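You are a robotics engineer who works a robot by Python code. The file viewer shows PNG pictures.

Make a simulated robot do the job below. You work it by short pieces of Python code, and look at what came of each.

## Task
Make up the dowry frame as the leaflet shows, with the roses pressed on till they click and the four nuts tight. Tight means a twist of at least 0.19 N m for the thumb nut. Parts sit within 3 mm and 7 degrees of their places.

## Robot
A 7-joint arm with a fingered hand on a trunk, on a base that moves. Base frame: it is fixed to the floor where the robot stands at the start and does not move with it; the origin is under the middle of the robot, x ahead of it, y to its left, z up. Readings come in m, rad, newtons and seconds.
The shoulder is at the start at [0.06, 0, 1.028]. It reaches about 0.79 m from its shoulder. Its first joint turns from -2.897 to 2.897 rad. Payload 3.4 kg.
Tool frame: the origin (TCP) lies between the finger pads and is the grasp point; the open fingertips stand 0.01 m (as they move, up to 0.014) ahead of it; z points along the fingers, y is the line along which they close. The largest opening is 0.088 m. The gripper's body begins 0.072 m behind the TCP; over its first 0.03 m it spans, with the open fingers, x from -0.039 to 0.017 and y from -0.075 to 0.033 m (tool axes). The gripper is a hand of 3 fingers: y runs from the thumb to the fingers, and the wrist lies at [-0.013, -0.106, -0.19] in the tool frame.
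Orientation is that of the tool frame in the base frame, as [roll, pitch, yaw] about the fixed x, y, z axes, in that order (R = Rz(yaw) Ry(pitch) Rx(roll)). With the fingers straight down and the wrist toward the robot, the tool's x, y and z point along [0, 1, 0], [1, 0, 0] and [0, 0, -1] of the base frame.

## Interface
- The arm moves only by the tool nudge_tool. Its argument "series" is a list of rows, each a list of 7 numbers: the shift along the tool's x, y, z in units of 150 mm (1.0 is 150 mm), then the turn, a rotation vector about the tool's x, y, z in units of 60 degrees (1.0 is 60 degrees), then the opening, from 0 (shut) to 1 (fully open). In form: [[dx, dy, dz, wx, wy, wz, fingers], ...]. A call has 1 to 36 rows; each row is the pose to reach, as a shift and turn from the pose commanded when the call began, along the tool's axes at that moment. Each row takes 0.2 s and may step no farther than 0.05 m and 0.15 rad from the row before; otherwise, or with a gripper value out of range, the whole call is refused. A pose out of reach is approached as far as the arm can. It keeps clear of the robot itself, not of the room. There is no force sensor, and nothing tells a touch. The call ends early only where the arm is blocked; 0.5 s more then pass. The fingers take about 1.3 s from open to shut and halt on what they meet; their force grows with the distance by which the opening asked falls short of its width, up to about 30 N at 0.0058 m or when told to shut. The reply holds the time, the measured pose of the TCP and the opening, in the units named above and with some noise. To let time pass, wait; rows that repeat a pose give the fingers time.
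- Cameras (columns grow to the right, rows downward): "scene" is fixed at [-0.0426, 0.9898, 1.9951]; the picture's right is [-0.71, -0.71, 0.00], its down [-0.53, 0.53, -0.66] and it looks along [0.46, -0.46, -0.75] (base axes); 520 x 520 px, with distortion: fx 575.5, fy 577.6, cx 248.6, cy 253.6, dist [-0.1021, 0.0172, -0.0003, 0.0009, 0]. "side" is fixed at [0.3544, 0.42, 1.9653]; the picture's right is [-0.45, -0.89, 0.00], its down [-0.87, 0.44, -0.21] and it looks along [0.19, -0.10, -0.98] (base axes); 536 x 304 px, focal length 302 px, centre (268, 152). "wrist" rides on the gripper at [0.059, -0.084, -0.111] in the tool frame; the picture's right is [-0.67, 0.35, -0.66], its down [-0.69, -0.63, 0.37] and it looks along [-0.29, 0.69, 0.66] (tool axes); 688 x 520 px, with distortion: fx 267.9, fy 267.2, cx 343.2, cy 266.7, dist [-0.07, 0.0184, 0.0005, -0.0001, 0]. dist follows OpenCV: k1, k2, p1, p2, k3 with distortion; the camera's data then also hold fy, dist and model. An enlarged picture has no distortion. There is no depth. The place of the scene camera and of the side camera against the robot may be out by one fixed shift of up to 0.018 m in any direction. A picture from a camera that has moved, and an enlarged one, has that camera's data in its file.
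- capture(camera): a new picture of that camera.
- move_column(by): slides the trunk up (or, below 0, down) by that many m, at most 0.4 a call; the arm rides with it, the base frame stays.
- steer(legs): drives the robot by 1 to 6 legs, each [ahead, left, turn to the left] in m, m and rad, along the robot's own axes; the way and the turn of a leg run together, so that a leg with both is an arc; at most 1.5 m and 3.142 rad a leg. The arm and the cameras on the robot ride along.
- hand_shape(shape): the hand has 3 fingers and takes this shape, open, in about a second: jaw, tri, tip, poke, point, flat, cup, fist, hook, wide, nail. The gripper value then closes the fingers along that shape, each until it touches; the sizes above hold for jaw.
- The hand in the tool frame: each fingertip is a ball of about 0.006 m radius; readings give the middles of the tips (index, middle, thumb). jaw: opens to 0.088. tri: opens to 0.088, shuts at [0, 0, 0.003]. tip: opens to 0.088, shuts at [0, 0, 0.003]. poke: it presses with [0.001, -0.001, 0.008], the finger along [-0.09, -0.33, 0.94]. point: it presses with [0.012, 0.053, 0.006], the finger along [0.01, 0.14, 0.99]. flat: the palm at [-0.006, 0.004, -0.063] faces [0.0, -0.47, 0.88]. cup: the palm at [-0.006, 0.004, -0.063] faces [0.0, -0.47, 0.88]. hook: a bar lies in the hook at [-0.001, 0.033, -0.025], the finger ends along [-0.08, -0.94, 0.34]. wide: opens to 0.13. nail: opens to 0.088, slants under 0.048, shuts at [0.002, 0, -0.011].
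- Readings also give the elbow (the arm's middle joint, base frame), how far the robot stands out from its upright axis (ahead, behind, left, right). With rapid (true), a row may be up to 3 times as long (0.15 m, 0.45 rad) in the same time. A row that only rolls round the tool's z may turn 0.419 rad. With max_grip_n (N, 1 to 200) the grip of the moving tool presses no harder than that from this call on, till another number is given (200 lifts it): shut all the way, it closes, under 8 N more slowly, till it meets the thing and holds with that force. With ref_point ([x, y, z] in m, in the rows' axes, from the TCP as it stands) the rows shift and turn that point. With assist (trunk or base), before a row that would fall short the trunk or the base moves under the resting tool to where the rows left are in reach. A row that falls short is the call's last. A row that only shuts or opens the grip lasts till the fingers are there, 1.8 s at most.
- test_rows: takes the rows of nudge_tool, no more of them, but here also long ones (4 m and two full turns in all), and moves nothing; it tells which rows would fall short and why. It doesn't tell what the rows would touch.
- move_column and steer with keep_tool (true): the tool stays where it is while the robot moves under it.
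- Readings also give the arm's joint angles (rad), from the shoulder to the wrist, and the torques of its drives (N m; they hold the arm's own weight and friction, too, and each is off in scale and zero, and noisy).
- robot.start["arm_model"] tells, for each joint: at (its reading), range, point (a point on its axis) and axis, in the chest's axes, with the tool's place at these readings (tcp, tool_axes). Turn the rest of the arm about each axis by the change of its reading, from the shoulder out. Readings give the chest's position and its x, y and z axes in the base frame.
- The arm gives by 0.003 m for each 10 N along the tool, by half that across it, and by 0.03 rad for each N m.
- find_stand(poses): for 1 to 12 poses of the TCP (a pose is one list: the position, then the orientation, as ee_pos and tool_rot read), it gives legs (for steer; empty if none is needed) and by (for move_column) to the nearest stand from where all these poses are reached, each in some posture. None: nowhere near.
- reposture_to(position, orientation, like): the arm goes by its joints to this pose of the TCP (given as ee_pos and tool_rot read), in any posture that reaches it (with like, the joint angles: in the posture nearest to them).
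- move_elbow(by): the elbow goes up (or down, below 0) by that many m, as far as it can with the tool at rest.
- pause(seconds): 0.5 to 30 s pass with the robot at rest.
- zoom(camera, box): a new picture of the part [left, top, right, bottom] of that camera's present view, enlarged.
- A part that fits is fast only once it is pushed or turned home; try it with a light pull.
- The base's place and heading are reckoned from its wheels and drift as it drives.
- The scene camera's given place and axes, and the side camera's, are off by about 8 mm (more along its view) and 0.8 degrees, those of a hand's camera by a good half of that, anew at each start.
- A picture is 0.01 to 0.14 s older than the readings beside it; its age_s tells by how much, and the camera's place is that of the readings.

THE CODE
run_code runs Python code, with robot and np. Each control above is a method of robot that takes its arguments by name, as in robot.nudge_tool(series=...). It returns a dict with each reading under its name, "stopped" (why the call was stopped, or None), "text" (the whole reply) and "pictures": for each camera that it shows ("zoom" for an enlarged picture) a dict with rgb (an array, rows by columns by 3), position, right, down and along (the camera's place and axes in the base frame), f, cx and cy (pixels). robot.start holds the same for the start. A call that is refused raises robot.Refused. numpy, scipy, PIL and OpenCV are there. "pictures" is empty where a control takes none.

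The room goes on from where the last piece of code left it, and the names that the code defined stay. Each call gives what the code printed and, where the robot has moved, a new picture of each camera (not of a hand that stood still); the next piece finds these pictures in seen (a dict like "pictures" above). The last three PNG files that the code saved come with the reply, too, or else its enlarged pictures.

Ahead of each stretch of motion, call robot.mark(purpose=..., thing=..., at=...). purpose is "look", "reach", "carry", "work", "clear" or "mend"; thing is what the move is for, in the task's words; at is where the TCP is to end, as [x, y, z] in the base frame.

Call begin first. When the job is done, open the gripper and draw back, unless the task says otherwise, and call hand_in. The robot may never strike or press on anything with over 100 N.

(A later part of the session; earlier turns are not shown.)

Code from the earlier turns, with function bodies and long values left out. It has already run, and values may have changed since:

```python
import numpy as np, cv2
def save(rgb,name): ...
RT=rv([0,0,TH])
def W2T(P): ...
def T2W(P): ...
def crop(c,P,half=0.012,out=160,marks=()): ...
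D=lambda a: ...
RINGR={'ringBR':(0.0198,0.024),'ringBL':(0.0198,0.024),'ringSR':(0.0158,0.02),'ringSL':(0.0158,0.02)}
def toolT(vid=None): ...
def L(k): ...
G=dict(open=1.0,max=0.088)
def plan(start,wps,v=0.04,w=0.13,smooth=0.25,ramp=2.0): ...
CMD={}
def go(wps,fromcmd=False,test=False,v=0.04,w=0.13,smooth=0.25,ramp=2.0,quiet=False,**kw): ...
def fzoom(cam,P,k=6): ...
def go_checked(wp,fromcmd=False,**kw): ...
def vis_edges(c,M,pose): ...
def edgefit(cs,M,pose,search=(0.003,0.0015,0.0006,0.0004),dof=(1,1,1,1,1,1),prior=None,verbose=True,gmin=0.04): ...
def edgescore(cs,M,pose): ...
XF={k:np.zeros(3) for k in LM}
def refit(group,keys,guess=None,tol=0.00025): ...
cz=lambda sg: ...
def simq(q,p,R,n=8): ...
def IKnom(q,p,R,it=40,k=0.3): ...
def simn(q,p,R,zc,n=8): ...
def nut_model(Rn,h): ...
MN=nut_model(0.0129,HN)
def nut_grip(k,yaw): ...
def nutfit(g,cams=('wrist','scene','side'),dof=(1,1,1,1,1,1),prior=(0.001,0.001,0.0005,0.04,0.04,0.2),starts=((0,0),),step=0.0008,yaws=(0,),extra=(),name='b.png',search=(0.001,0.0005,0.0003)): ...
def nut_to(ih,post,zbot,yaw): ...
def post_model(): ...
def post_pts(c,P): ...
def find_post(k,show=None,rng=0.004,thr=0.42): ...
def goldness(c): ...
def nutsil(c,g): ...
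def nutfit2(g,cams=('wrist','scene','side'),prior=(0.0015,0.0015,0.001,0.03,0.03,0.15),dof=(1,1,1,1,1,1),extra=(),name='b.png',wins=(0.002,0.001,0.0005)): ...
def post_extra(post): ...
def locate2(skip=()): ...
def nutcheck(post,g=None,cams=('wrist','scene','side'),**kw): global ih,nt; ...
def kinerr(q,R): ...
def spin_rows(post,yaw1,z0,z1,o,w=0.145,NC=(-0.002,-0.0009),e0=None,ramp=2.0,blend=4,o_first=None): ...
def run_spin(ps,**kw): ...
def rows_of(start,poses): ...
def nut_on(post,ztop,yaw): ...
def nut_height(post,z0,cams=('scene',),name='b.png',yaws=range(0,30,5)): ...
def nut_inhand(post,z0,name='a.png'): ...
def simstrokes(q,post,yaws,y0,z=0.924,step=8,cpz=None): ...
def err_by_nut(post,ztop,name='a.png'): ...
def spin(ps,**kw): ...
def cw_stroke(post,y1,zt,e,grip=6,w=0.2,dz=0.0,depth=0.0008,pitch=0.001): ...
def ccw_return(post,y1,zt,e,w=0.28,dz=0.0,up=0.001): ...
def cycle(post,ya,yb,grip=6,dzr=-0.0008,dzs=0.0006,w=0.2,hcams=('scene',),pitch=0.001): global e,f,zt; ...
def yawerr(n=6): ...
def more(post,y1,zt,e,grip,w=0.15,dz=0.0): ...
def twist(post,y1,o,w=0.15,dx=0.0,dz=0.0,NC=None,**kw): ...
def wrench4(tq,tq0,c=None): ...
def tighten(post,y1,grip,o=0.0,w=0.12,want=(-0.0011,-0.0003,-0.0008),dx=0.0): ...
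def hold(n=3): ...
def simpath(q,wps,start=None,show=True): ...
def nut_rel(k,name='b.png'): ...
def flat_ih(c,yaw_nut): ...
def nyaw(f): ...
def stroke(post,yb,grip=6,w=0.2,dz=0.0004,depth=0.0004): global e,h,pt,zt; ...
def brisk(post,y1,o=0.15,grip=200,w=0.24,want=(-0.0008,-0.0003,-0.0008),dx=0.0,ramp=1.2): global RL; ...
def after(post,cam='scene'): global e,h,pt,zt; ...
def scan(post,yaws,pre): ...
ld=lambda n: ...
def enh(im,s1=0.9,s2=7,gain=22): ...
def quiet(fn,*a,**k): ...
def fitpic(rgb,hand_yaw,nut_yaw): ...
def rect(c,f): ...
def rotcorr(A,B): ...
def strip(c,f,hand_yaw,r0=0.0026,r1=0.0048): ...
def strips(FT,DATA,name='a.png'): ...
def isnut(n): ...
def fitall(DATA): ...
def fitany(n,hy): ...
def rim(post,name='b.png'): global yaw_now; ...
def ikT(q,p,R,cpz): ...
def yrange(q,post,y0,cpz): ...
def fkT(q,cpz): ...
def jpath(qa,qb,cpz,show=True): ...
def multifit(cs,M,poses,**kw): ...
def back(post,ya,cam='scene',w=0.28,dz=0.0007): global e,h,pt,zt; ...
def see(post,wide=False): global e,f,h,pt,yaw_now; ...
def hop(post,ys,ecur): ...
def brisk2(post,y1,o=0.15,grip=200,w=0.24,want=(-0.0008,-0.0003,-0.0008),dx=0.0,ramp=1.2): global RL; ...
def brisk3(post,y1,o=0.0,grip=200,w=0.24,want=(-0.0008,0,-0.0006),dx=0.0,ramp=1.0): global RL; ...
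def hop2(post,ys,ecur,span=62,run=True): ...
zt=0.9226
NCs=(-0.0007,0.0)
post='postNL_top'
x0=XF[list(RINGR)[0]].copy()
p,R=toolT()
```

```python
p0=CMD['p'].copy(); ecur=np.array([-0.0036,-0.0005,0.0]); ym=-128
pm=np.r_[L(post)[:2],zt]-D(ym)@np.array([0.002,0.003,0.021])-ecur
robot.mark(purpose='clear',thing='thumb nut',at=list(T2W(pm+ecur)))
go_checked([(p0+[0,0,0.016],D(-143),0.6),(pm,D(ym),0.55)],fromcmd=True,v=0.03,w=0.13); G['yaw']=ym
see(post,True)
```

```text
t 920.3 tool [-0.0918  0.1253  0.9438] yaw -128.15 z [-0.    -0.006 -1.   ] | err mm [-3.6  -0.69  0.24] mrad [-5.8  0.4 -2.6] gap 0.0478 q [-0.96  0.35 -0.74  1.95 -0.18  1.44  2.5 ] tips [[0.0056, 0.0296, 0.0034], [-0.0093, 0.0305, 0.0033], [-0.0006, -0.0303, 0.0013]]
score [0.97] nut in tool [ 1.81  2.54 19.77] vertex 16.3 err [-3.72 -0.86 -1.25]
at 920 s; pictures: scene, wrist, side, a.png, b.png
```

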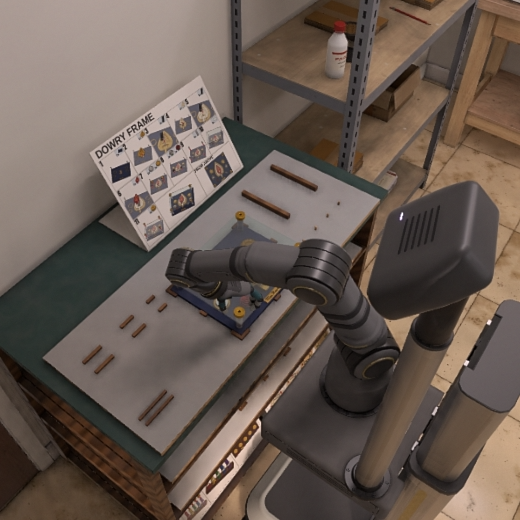

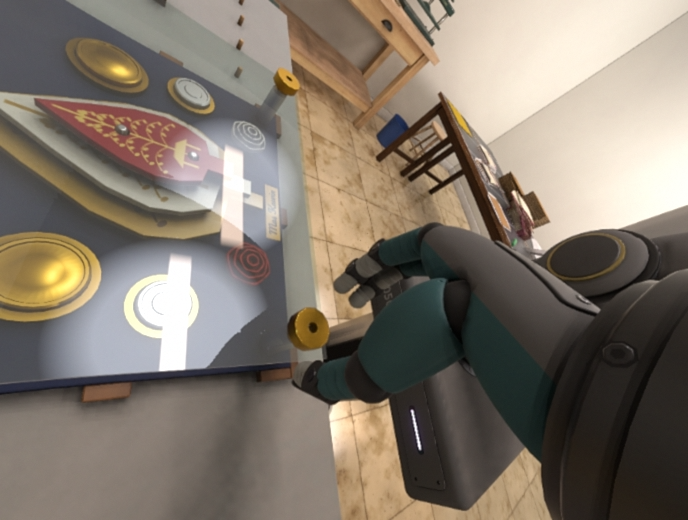

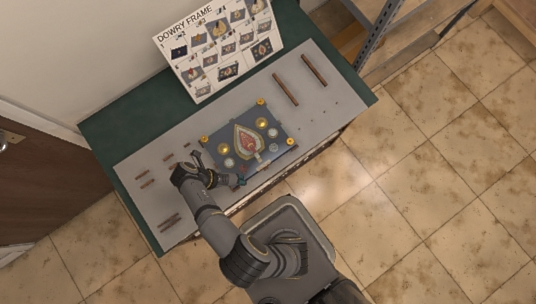

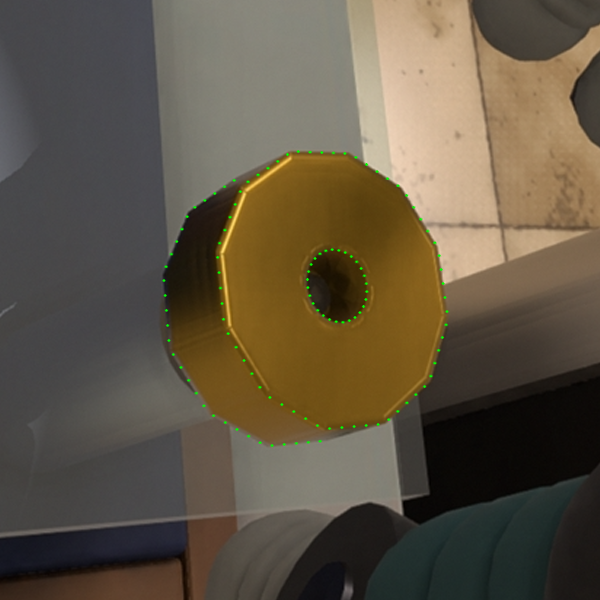

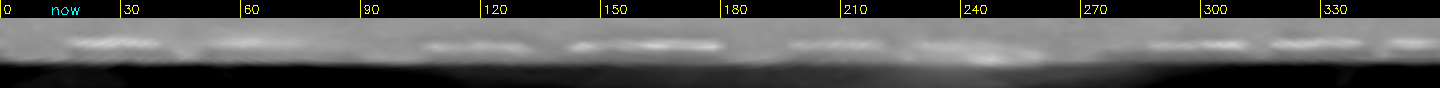

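```python
post='postNR_top'; ys=-114; ecur=np.array([-0.0038,-0.0012,0.0005])
p0=CMD['p'].copy(); y0=G['yaw']; pt=np.r_[L(post)[:2],zt+0.0003]-D(ys)@np.r_[NCs,0]
wp=[(np.r_[(p0*0.85+pt*0.15)[:2],0.958],D(y0+2),0.5),(np.r_[(p0+pt)[:2]/2,0.965],D((y0+ys)/2),0.48),(pt-ecur+[0,0.004,0.03],D(ys),0.48),(pt-ecur,D(ys),0.46)]
ps=plan((CMD['p'],CMD['R'],G['open']),wp,0.04,0.13,0.25,2.0)
t=robot.test_rows(series=rows_of((CMD['p'],CMD['R'],0),ps+[(pt-ecur,D(ys-60*k/4),0.2) for k in(1,2,3,4)]))['text']; assert 'every row is in reach' in t,t
print([(q[0]*1000).round().tolist() for q in ps])
robot.mark(purpose='reach',thing='thumb nut',at=list(T2W(pt-[0,0,0.001])))
go(wp,fromcmd=True,v=0.04,w=0.13); G['yaw']=ys; see(post,True)
```

```text
[[-88.0, 113.0, 948.0], [-89.0, 83.0, 956.0], [-89.0, 48.0, 961.0], [-89.0, 13.0, 963.0], [-89.0, -22.0, 962.0], [-89.0, -56.0, 959.0], [-88.0, -91.0, 954.0], [-88.0, -115.0, 935.0], [-88.0, -121.0, 922.0]]
t 922.7 tool [-0.0931 -0.1202  0.9249] yaw -114.29 z [-0. -0. -1.] | err mm [-5.53  0.87  2.5 ] mrad [-0.1  0.3 -5. ] gap 0.0413 q [-0.49  0.4  -0.95  2.05 -0.42  0.9   1.84] tips [[0.0049, 0.0259, 0.003], [-0.0088, 0.0261, 0.0031], [-0.0005, -0.0272, 0.004]]
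score [0.98] nut in tool [1.73 0.78 0.43] vertex 27.2 err [-5.7   0.51  0.63]
at 923 s; pictures: scene, wrist, side, a.png, b.png
```

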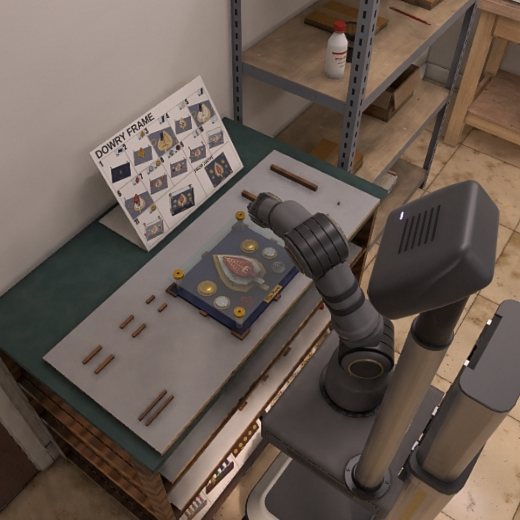

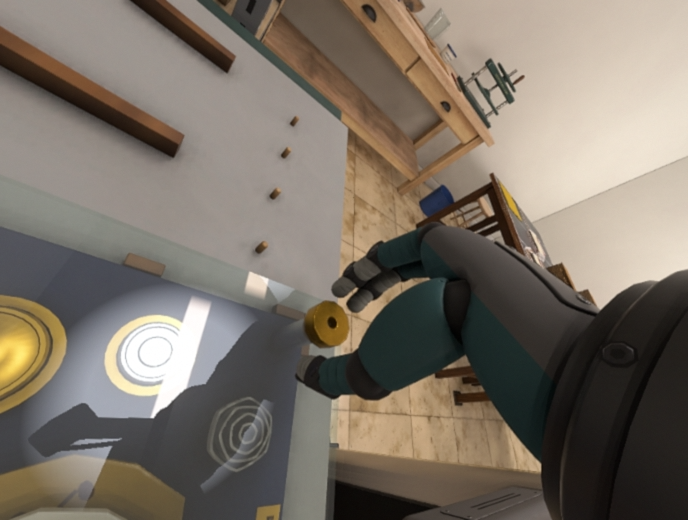

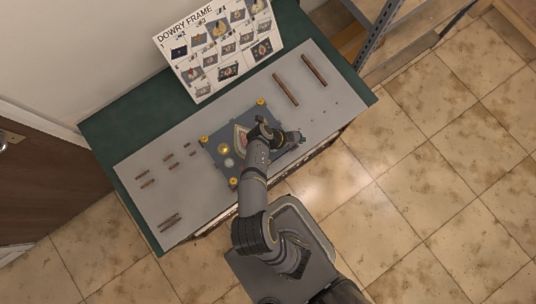

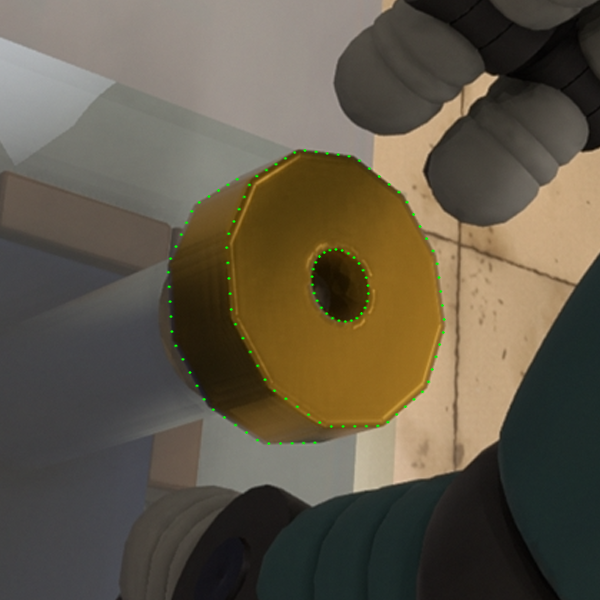

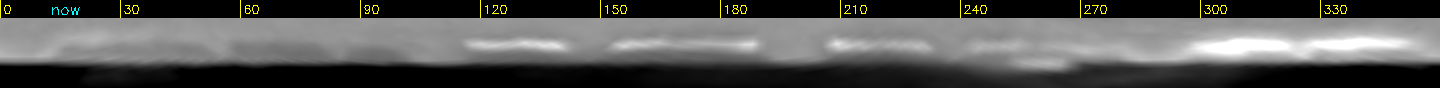

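```python
robot.mark(purpose='work',thing='thumb nut',at=list(T2W(np.r_[L(post)[:2],zt])))
brisk3(post,-174,o=0.0,w=0.3,want=(0.0002,0.0,-0.0001),dx=0.0)
refit('board',list(RINGR)); see(post,True)
```

```text
centre by [ 1.07 -1.34 -0.53]
rows 4
loaded: t 925.3 gap 0.0127 tips [[0.0071, 0.01, 0.0017], [-0.0099, 0.016, 0.0032], [-0.0106, -0.0142, 0.0016]] tq [-1.33, -10.08, -0.78, -3.4, 1.56, 2.15, -0.03]
open: t 926.9 tq [1.06, -9.79, -3.54, -3.78, -0.37, 0.23, -0.01]
F tool [10.6  1.6  1. ] twist on hand 0.409 +- 0.065 res [-0.52 -0.28  0.06  0.33 -0.12 -0.14  0.01]
score [0.96] nut in tool [-0.23  1.7  -0.87] vertex 12.5 err [-4.06  0.24 -0.29]
at 927 s; pictures: scene, wrist, side, c.png, a.png, b.png
```

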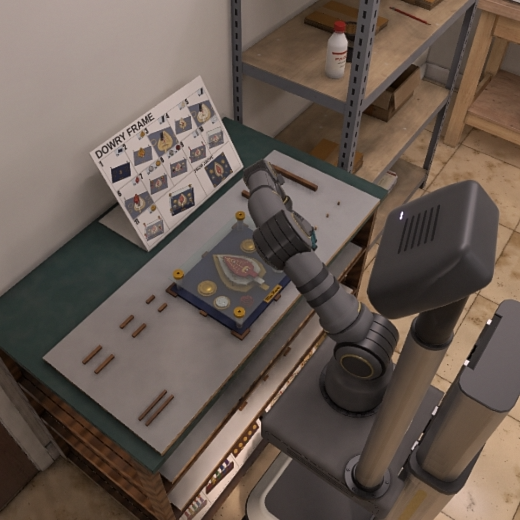

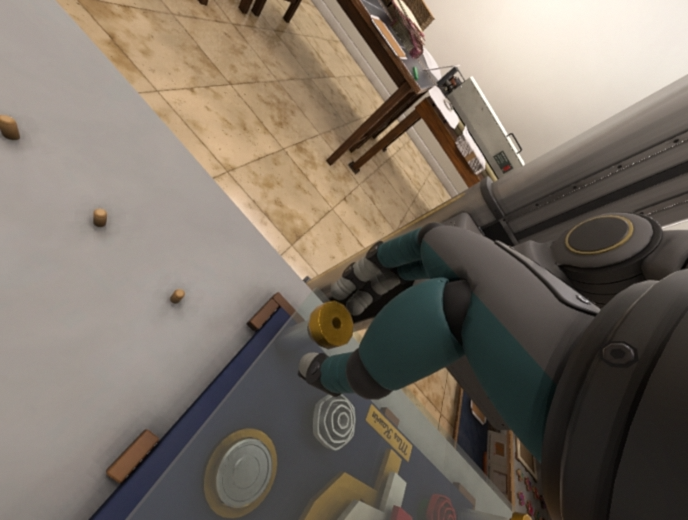

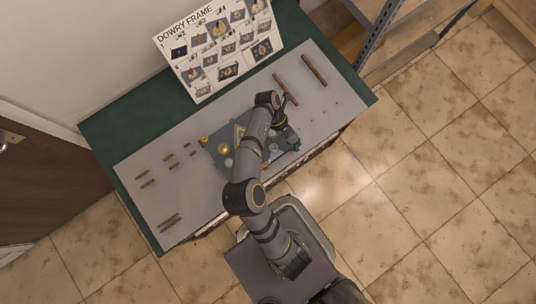

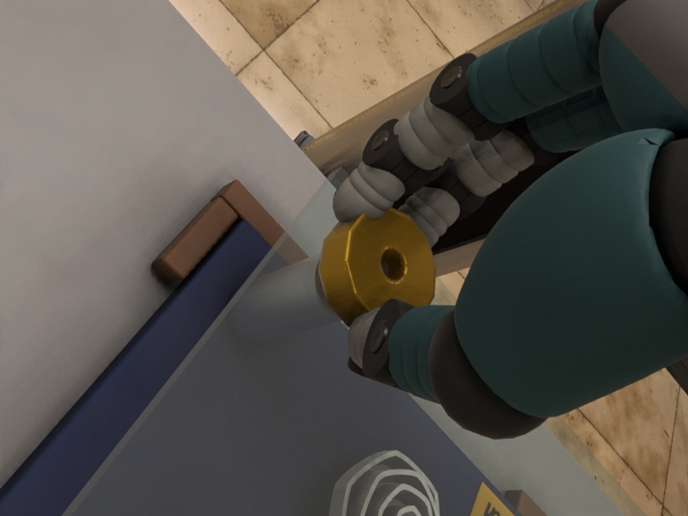

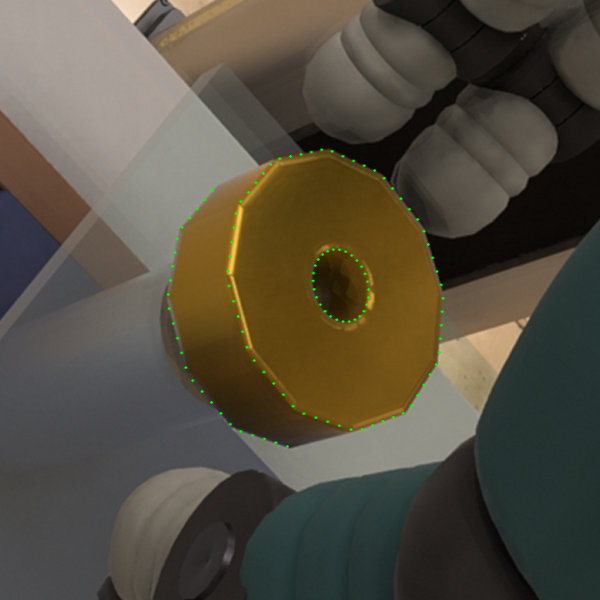

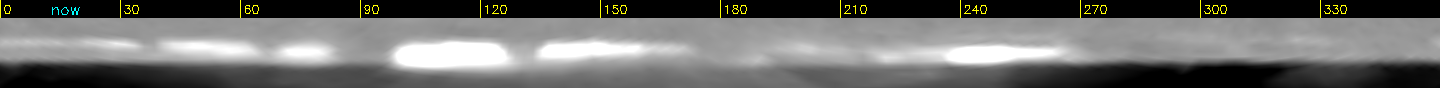

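```python
p0=CMD['p'].copy(); pe=np.array([-0.05,-0.26,1.08]); robot.mark(purpose='clear',thing='dowry frame',at=list(T2W(pe)))
go_checked([(p0+[0,0,0.03],D(-172),0.5),(p0+[0.0,-0.04,0.10],D(-150),0.8),(pe,D(-110),0.95)],fromcmd=True,v=0.04,w=0.13); G['yaw']=-110
refit('board',list(RINGR))
Pc=T2W(np.array([0,0,0.89])); cs=[fzoom('scene',Pc,3.2),fzoom('side',Pc,3.0)]
save(cv2.resize(cs[0]['rgb'],None,fx=2,fy=2,interpolation=cv2.INTER_CUBIC),'a.png'); save(cv2.resize(cs[1]['rgb'],None,fx=2.6,fy=2.6,interpolation=cv2.INTER_CUBIC),'b.png')
lz=fzoom('scene',T2W(np.array([0.285,-0.235,0.90])),6); save(cv2.resize(lz['rgb'],None,fx=2,fy=2,interpolation=cv2.INTER_CUBIC),'c.png')
for pk,was in (('postNR_top',12.5),('postNL_top',16.3),('postFL_top',17.6),('postFR_top',14.5)):
    g0=nut_on(pk,0.9226,0); c=fzoom('scene',g0[0]-[0,0,0.005]); res=[]
    for y in range(6,24,3):
        try: o=edgefit([c],MN,nut_on(pk,0.9226,y),verbose=False,search=(0.0008,0.0004,0.0003),dof=(1,1,1,0,0,1),prior=[0.0005,0.0005,0.0003,0.01,0.01,0.2]); res.append((edgescore([c],MN,o).sum(),nyaw(o),o))
        except ValueError: pass
    if res: print(pk,'after twist',was,'now',round(float(np.median([r[1] for r in res])),1),'score',round(max(r[0] for r in res),2))
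print(XF[list(RINGR)[0]])
```

```text
t 930.3 tool [-0.0531 -0.2595  1.0807] yaw -109.88 z [-0.005 -0.002 -1.   ] | err mm [-3.12  0.49  0.69] mrad [-1.7  5.   2.1] gap 0.0842 q [ 0.06  0.52 -0.84  1.3  -0.22  1.2   1.2 ] tips [[0.0052, 0.0469, 0.0031], [-0.0087, 0.0469, 0.0039], [0.0006, -0.0489, 0.0024]]
postNR_top after twist 12.5 now 10.4 score 0.81
postNL_top after twist 16.3 now 16.7 score 1.0
postFL_top after twist 17.6 now 18.3 score 0.99
postFR_top after twist 14.5 now 12.6 score 0.99
[-0.00993198  0.01300433 -0.00800067]
at 930 s; pictures: scene, wrist, side, a.png, b.png, c.png
```

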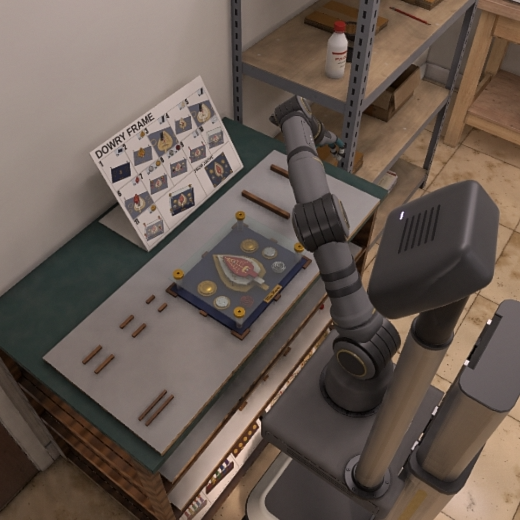

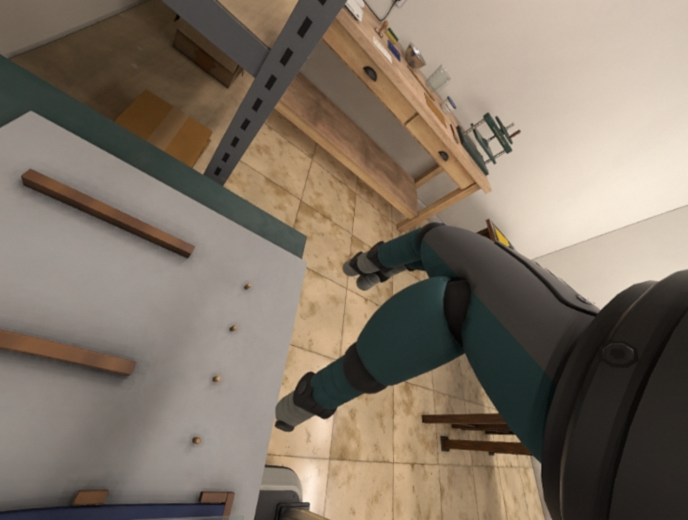

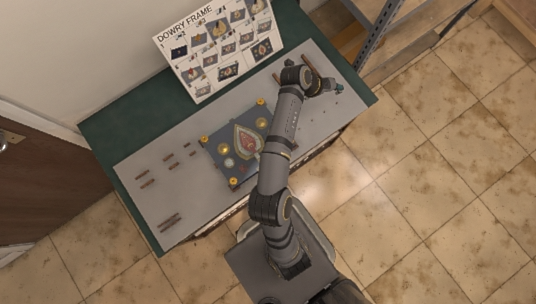

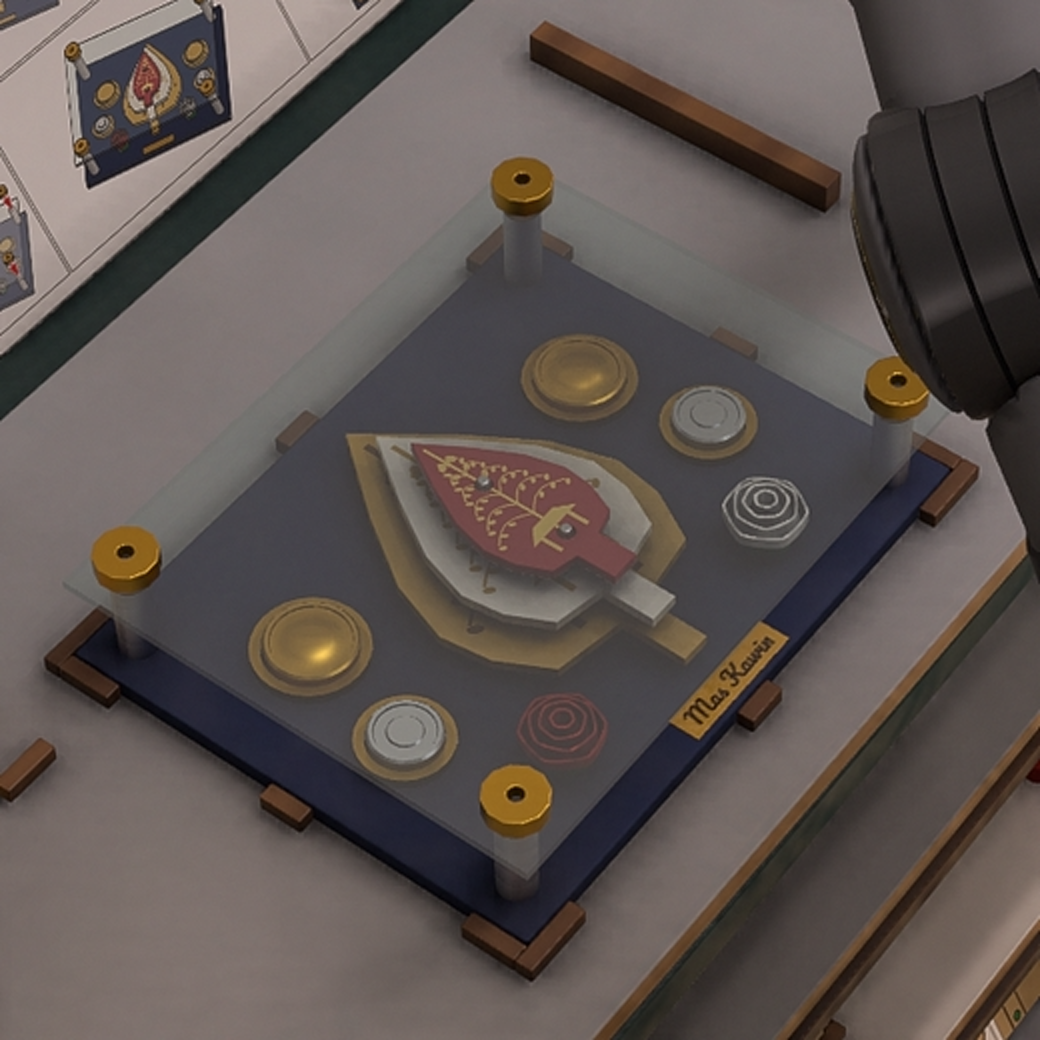

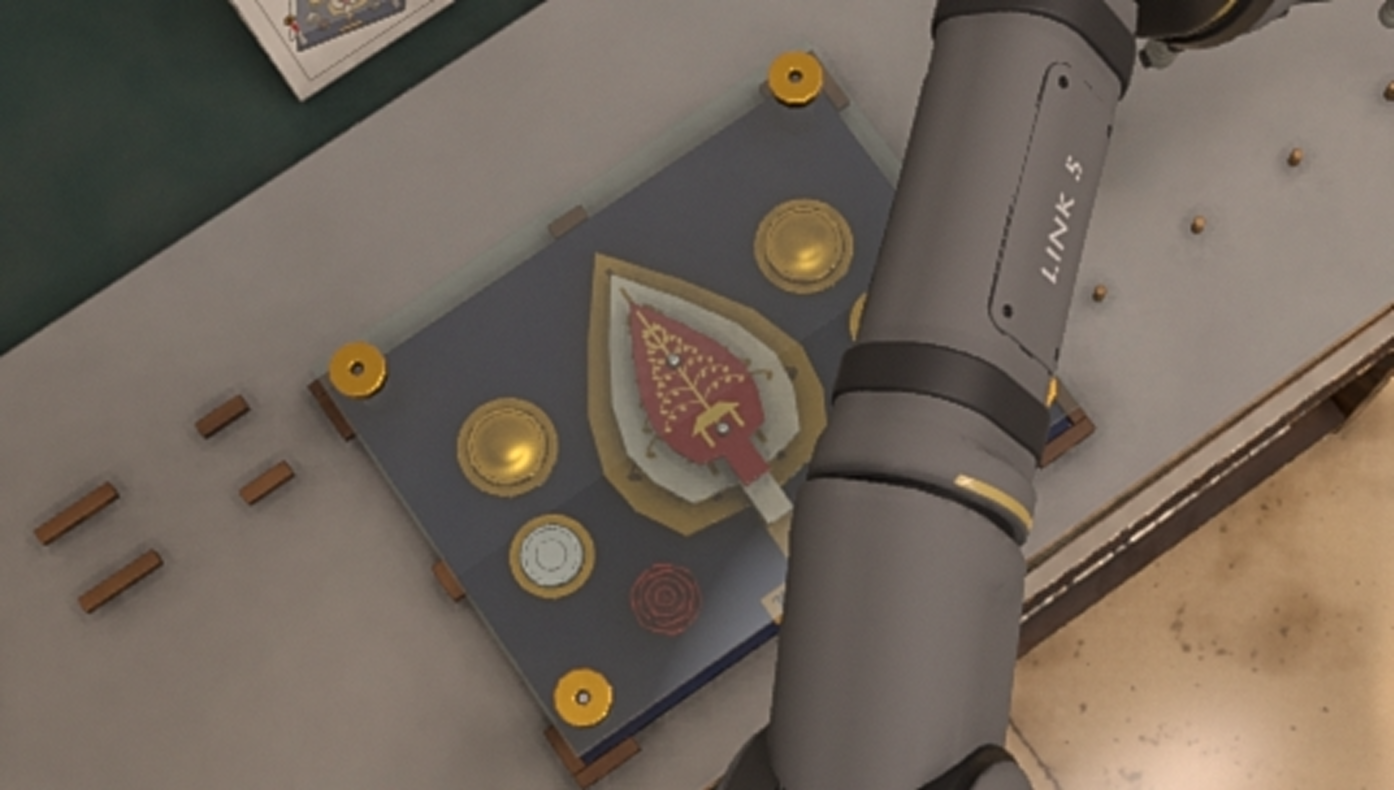

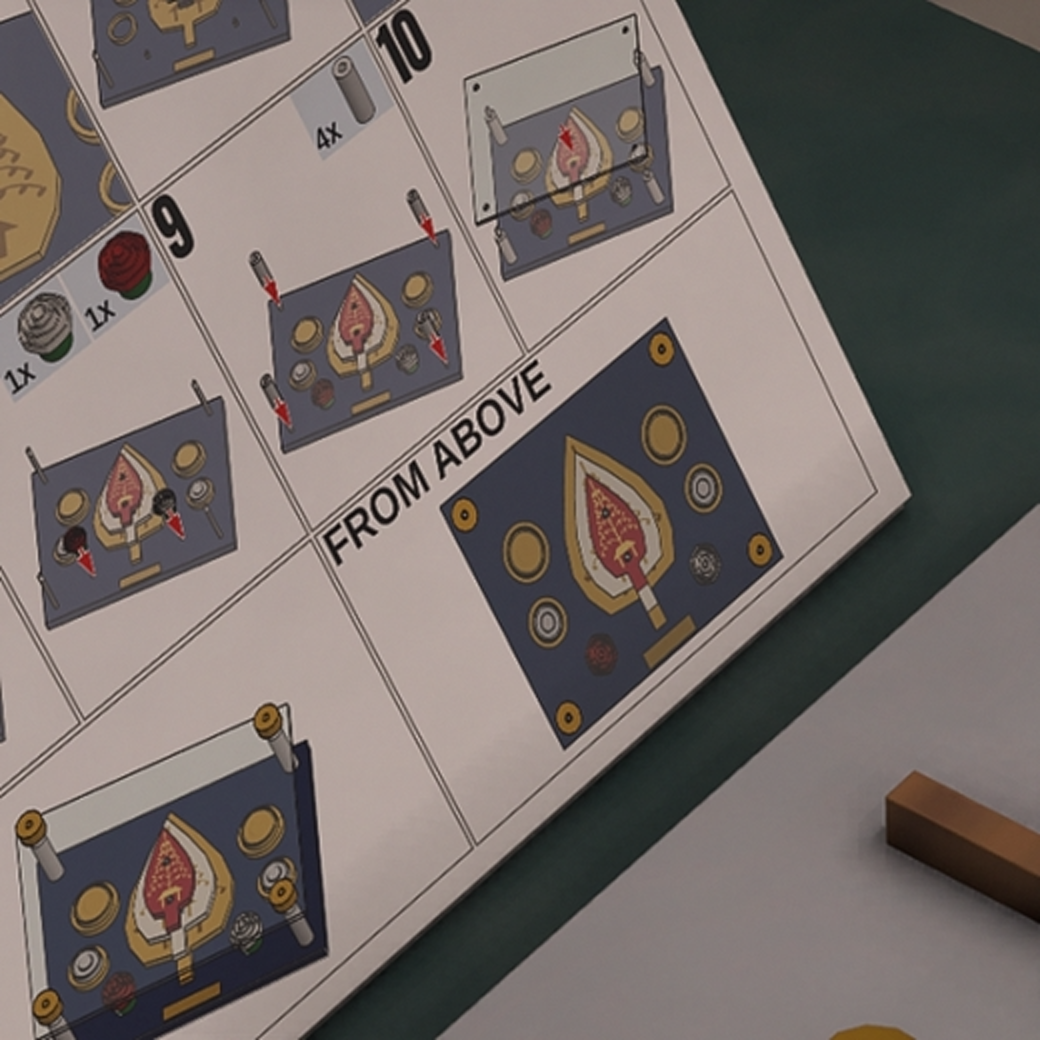

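Request:
hand_in()

```text
Handed in.
```

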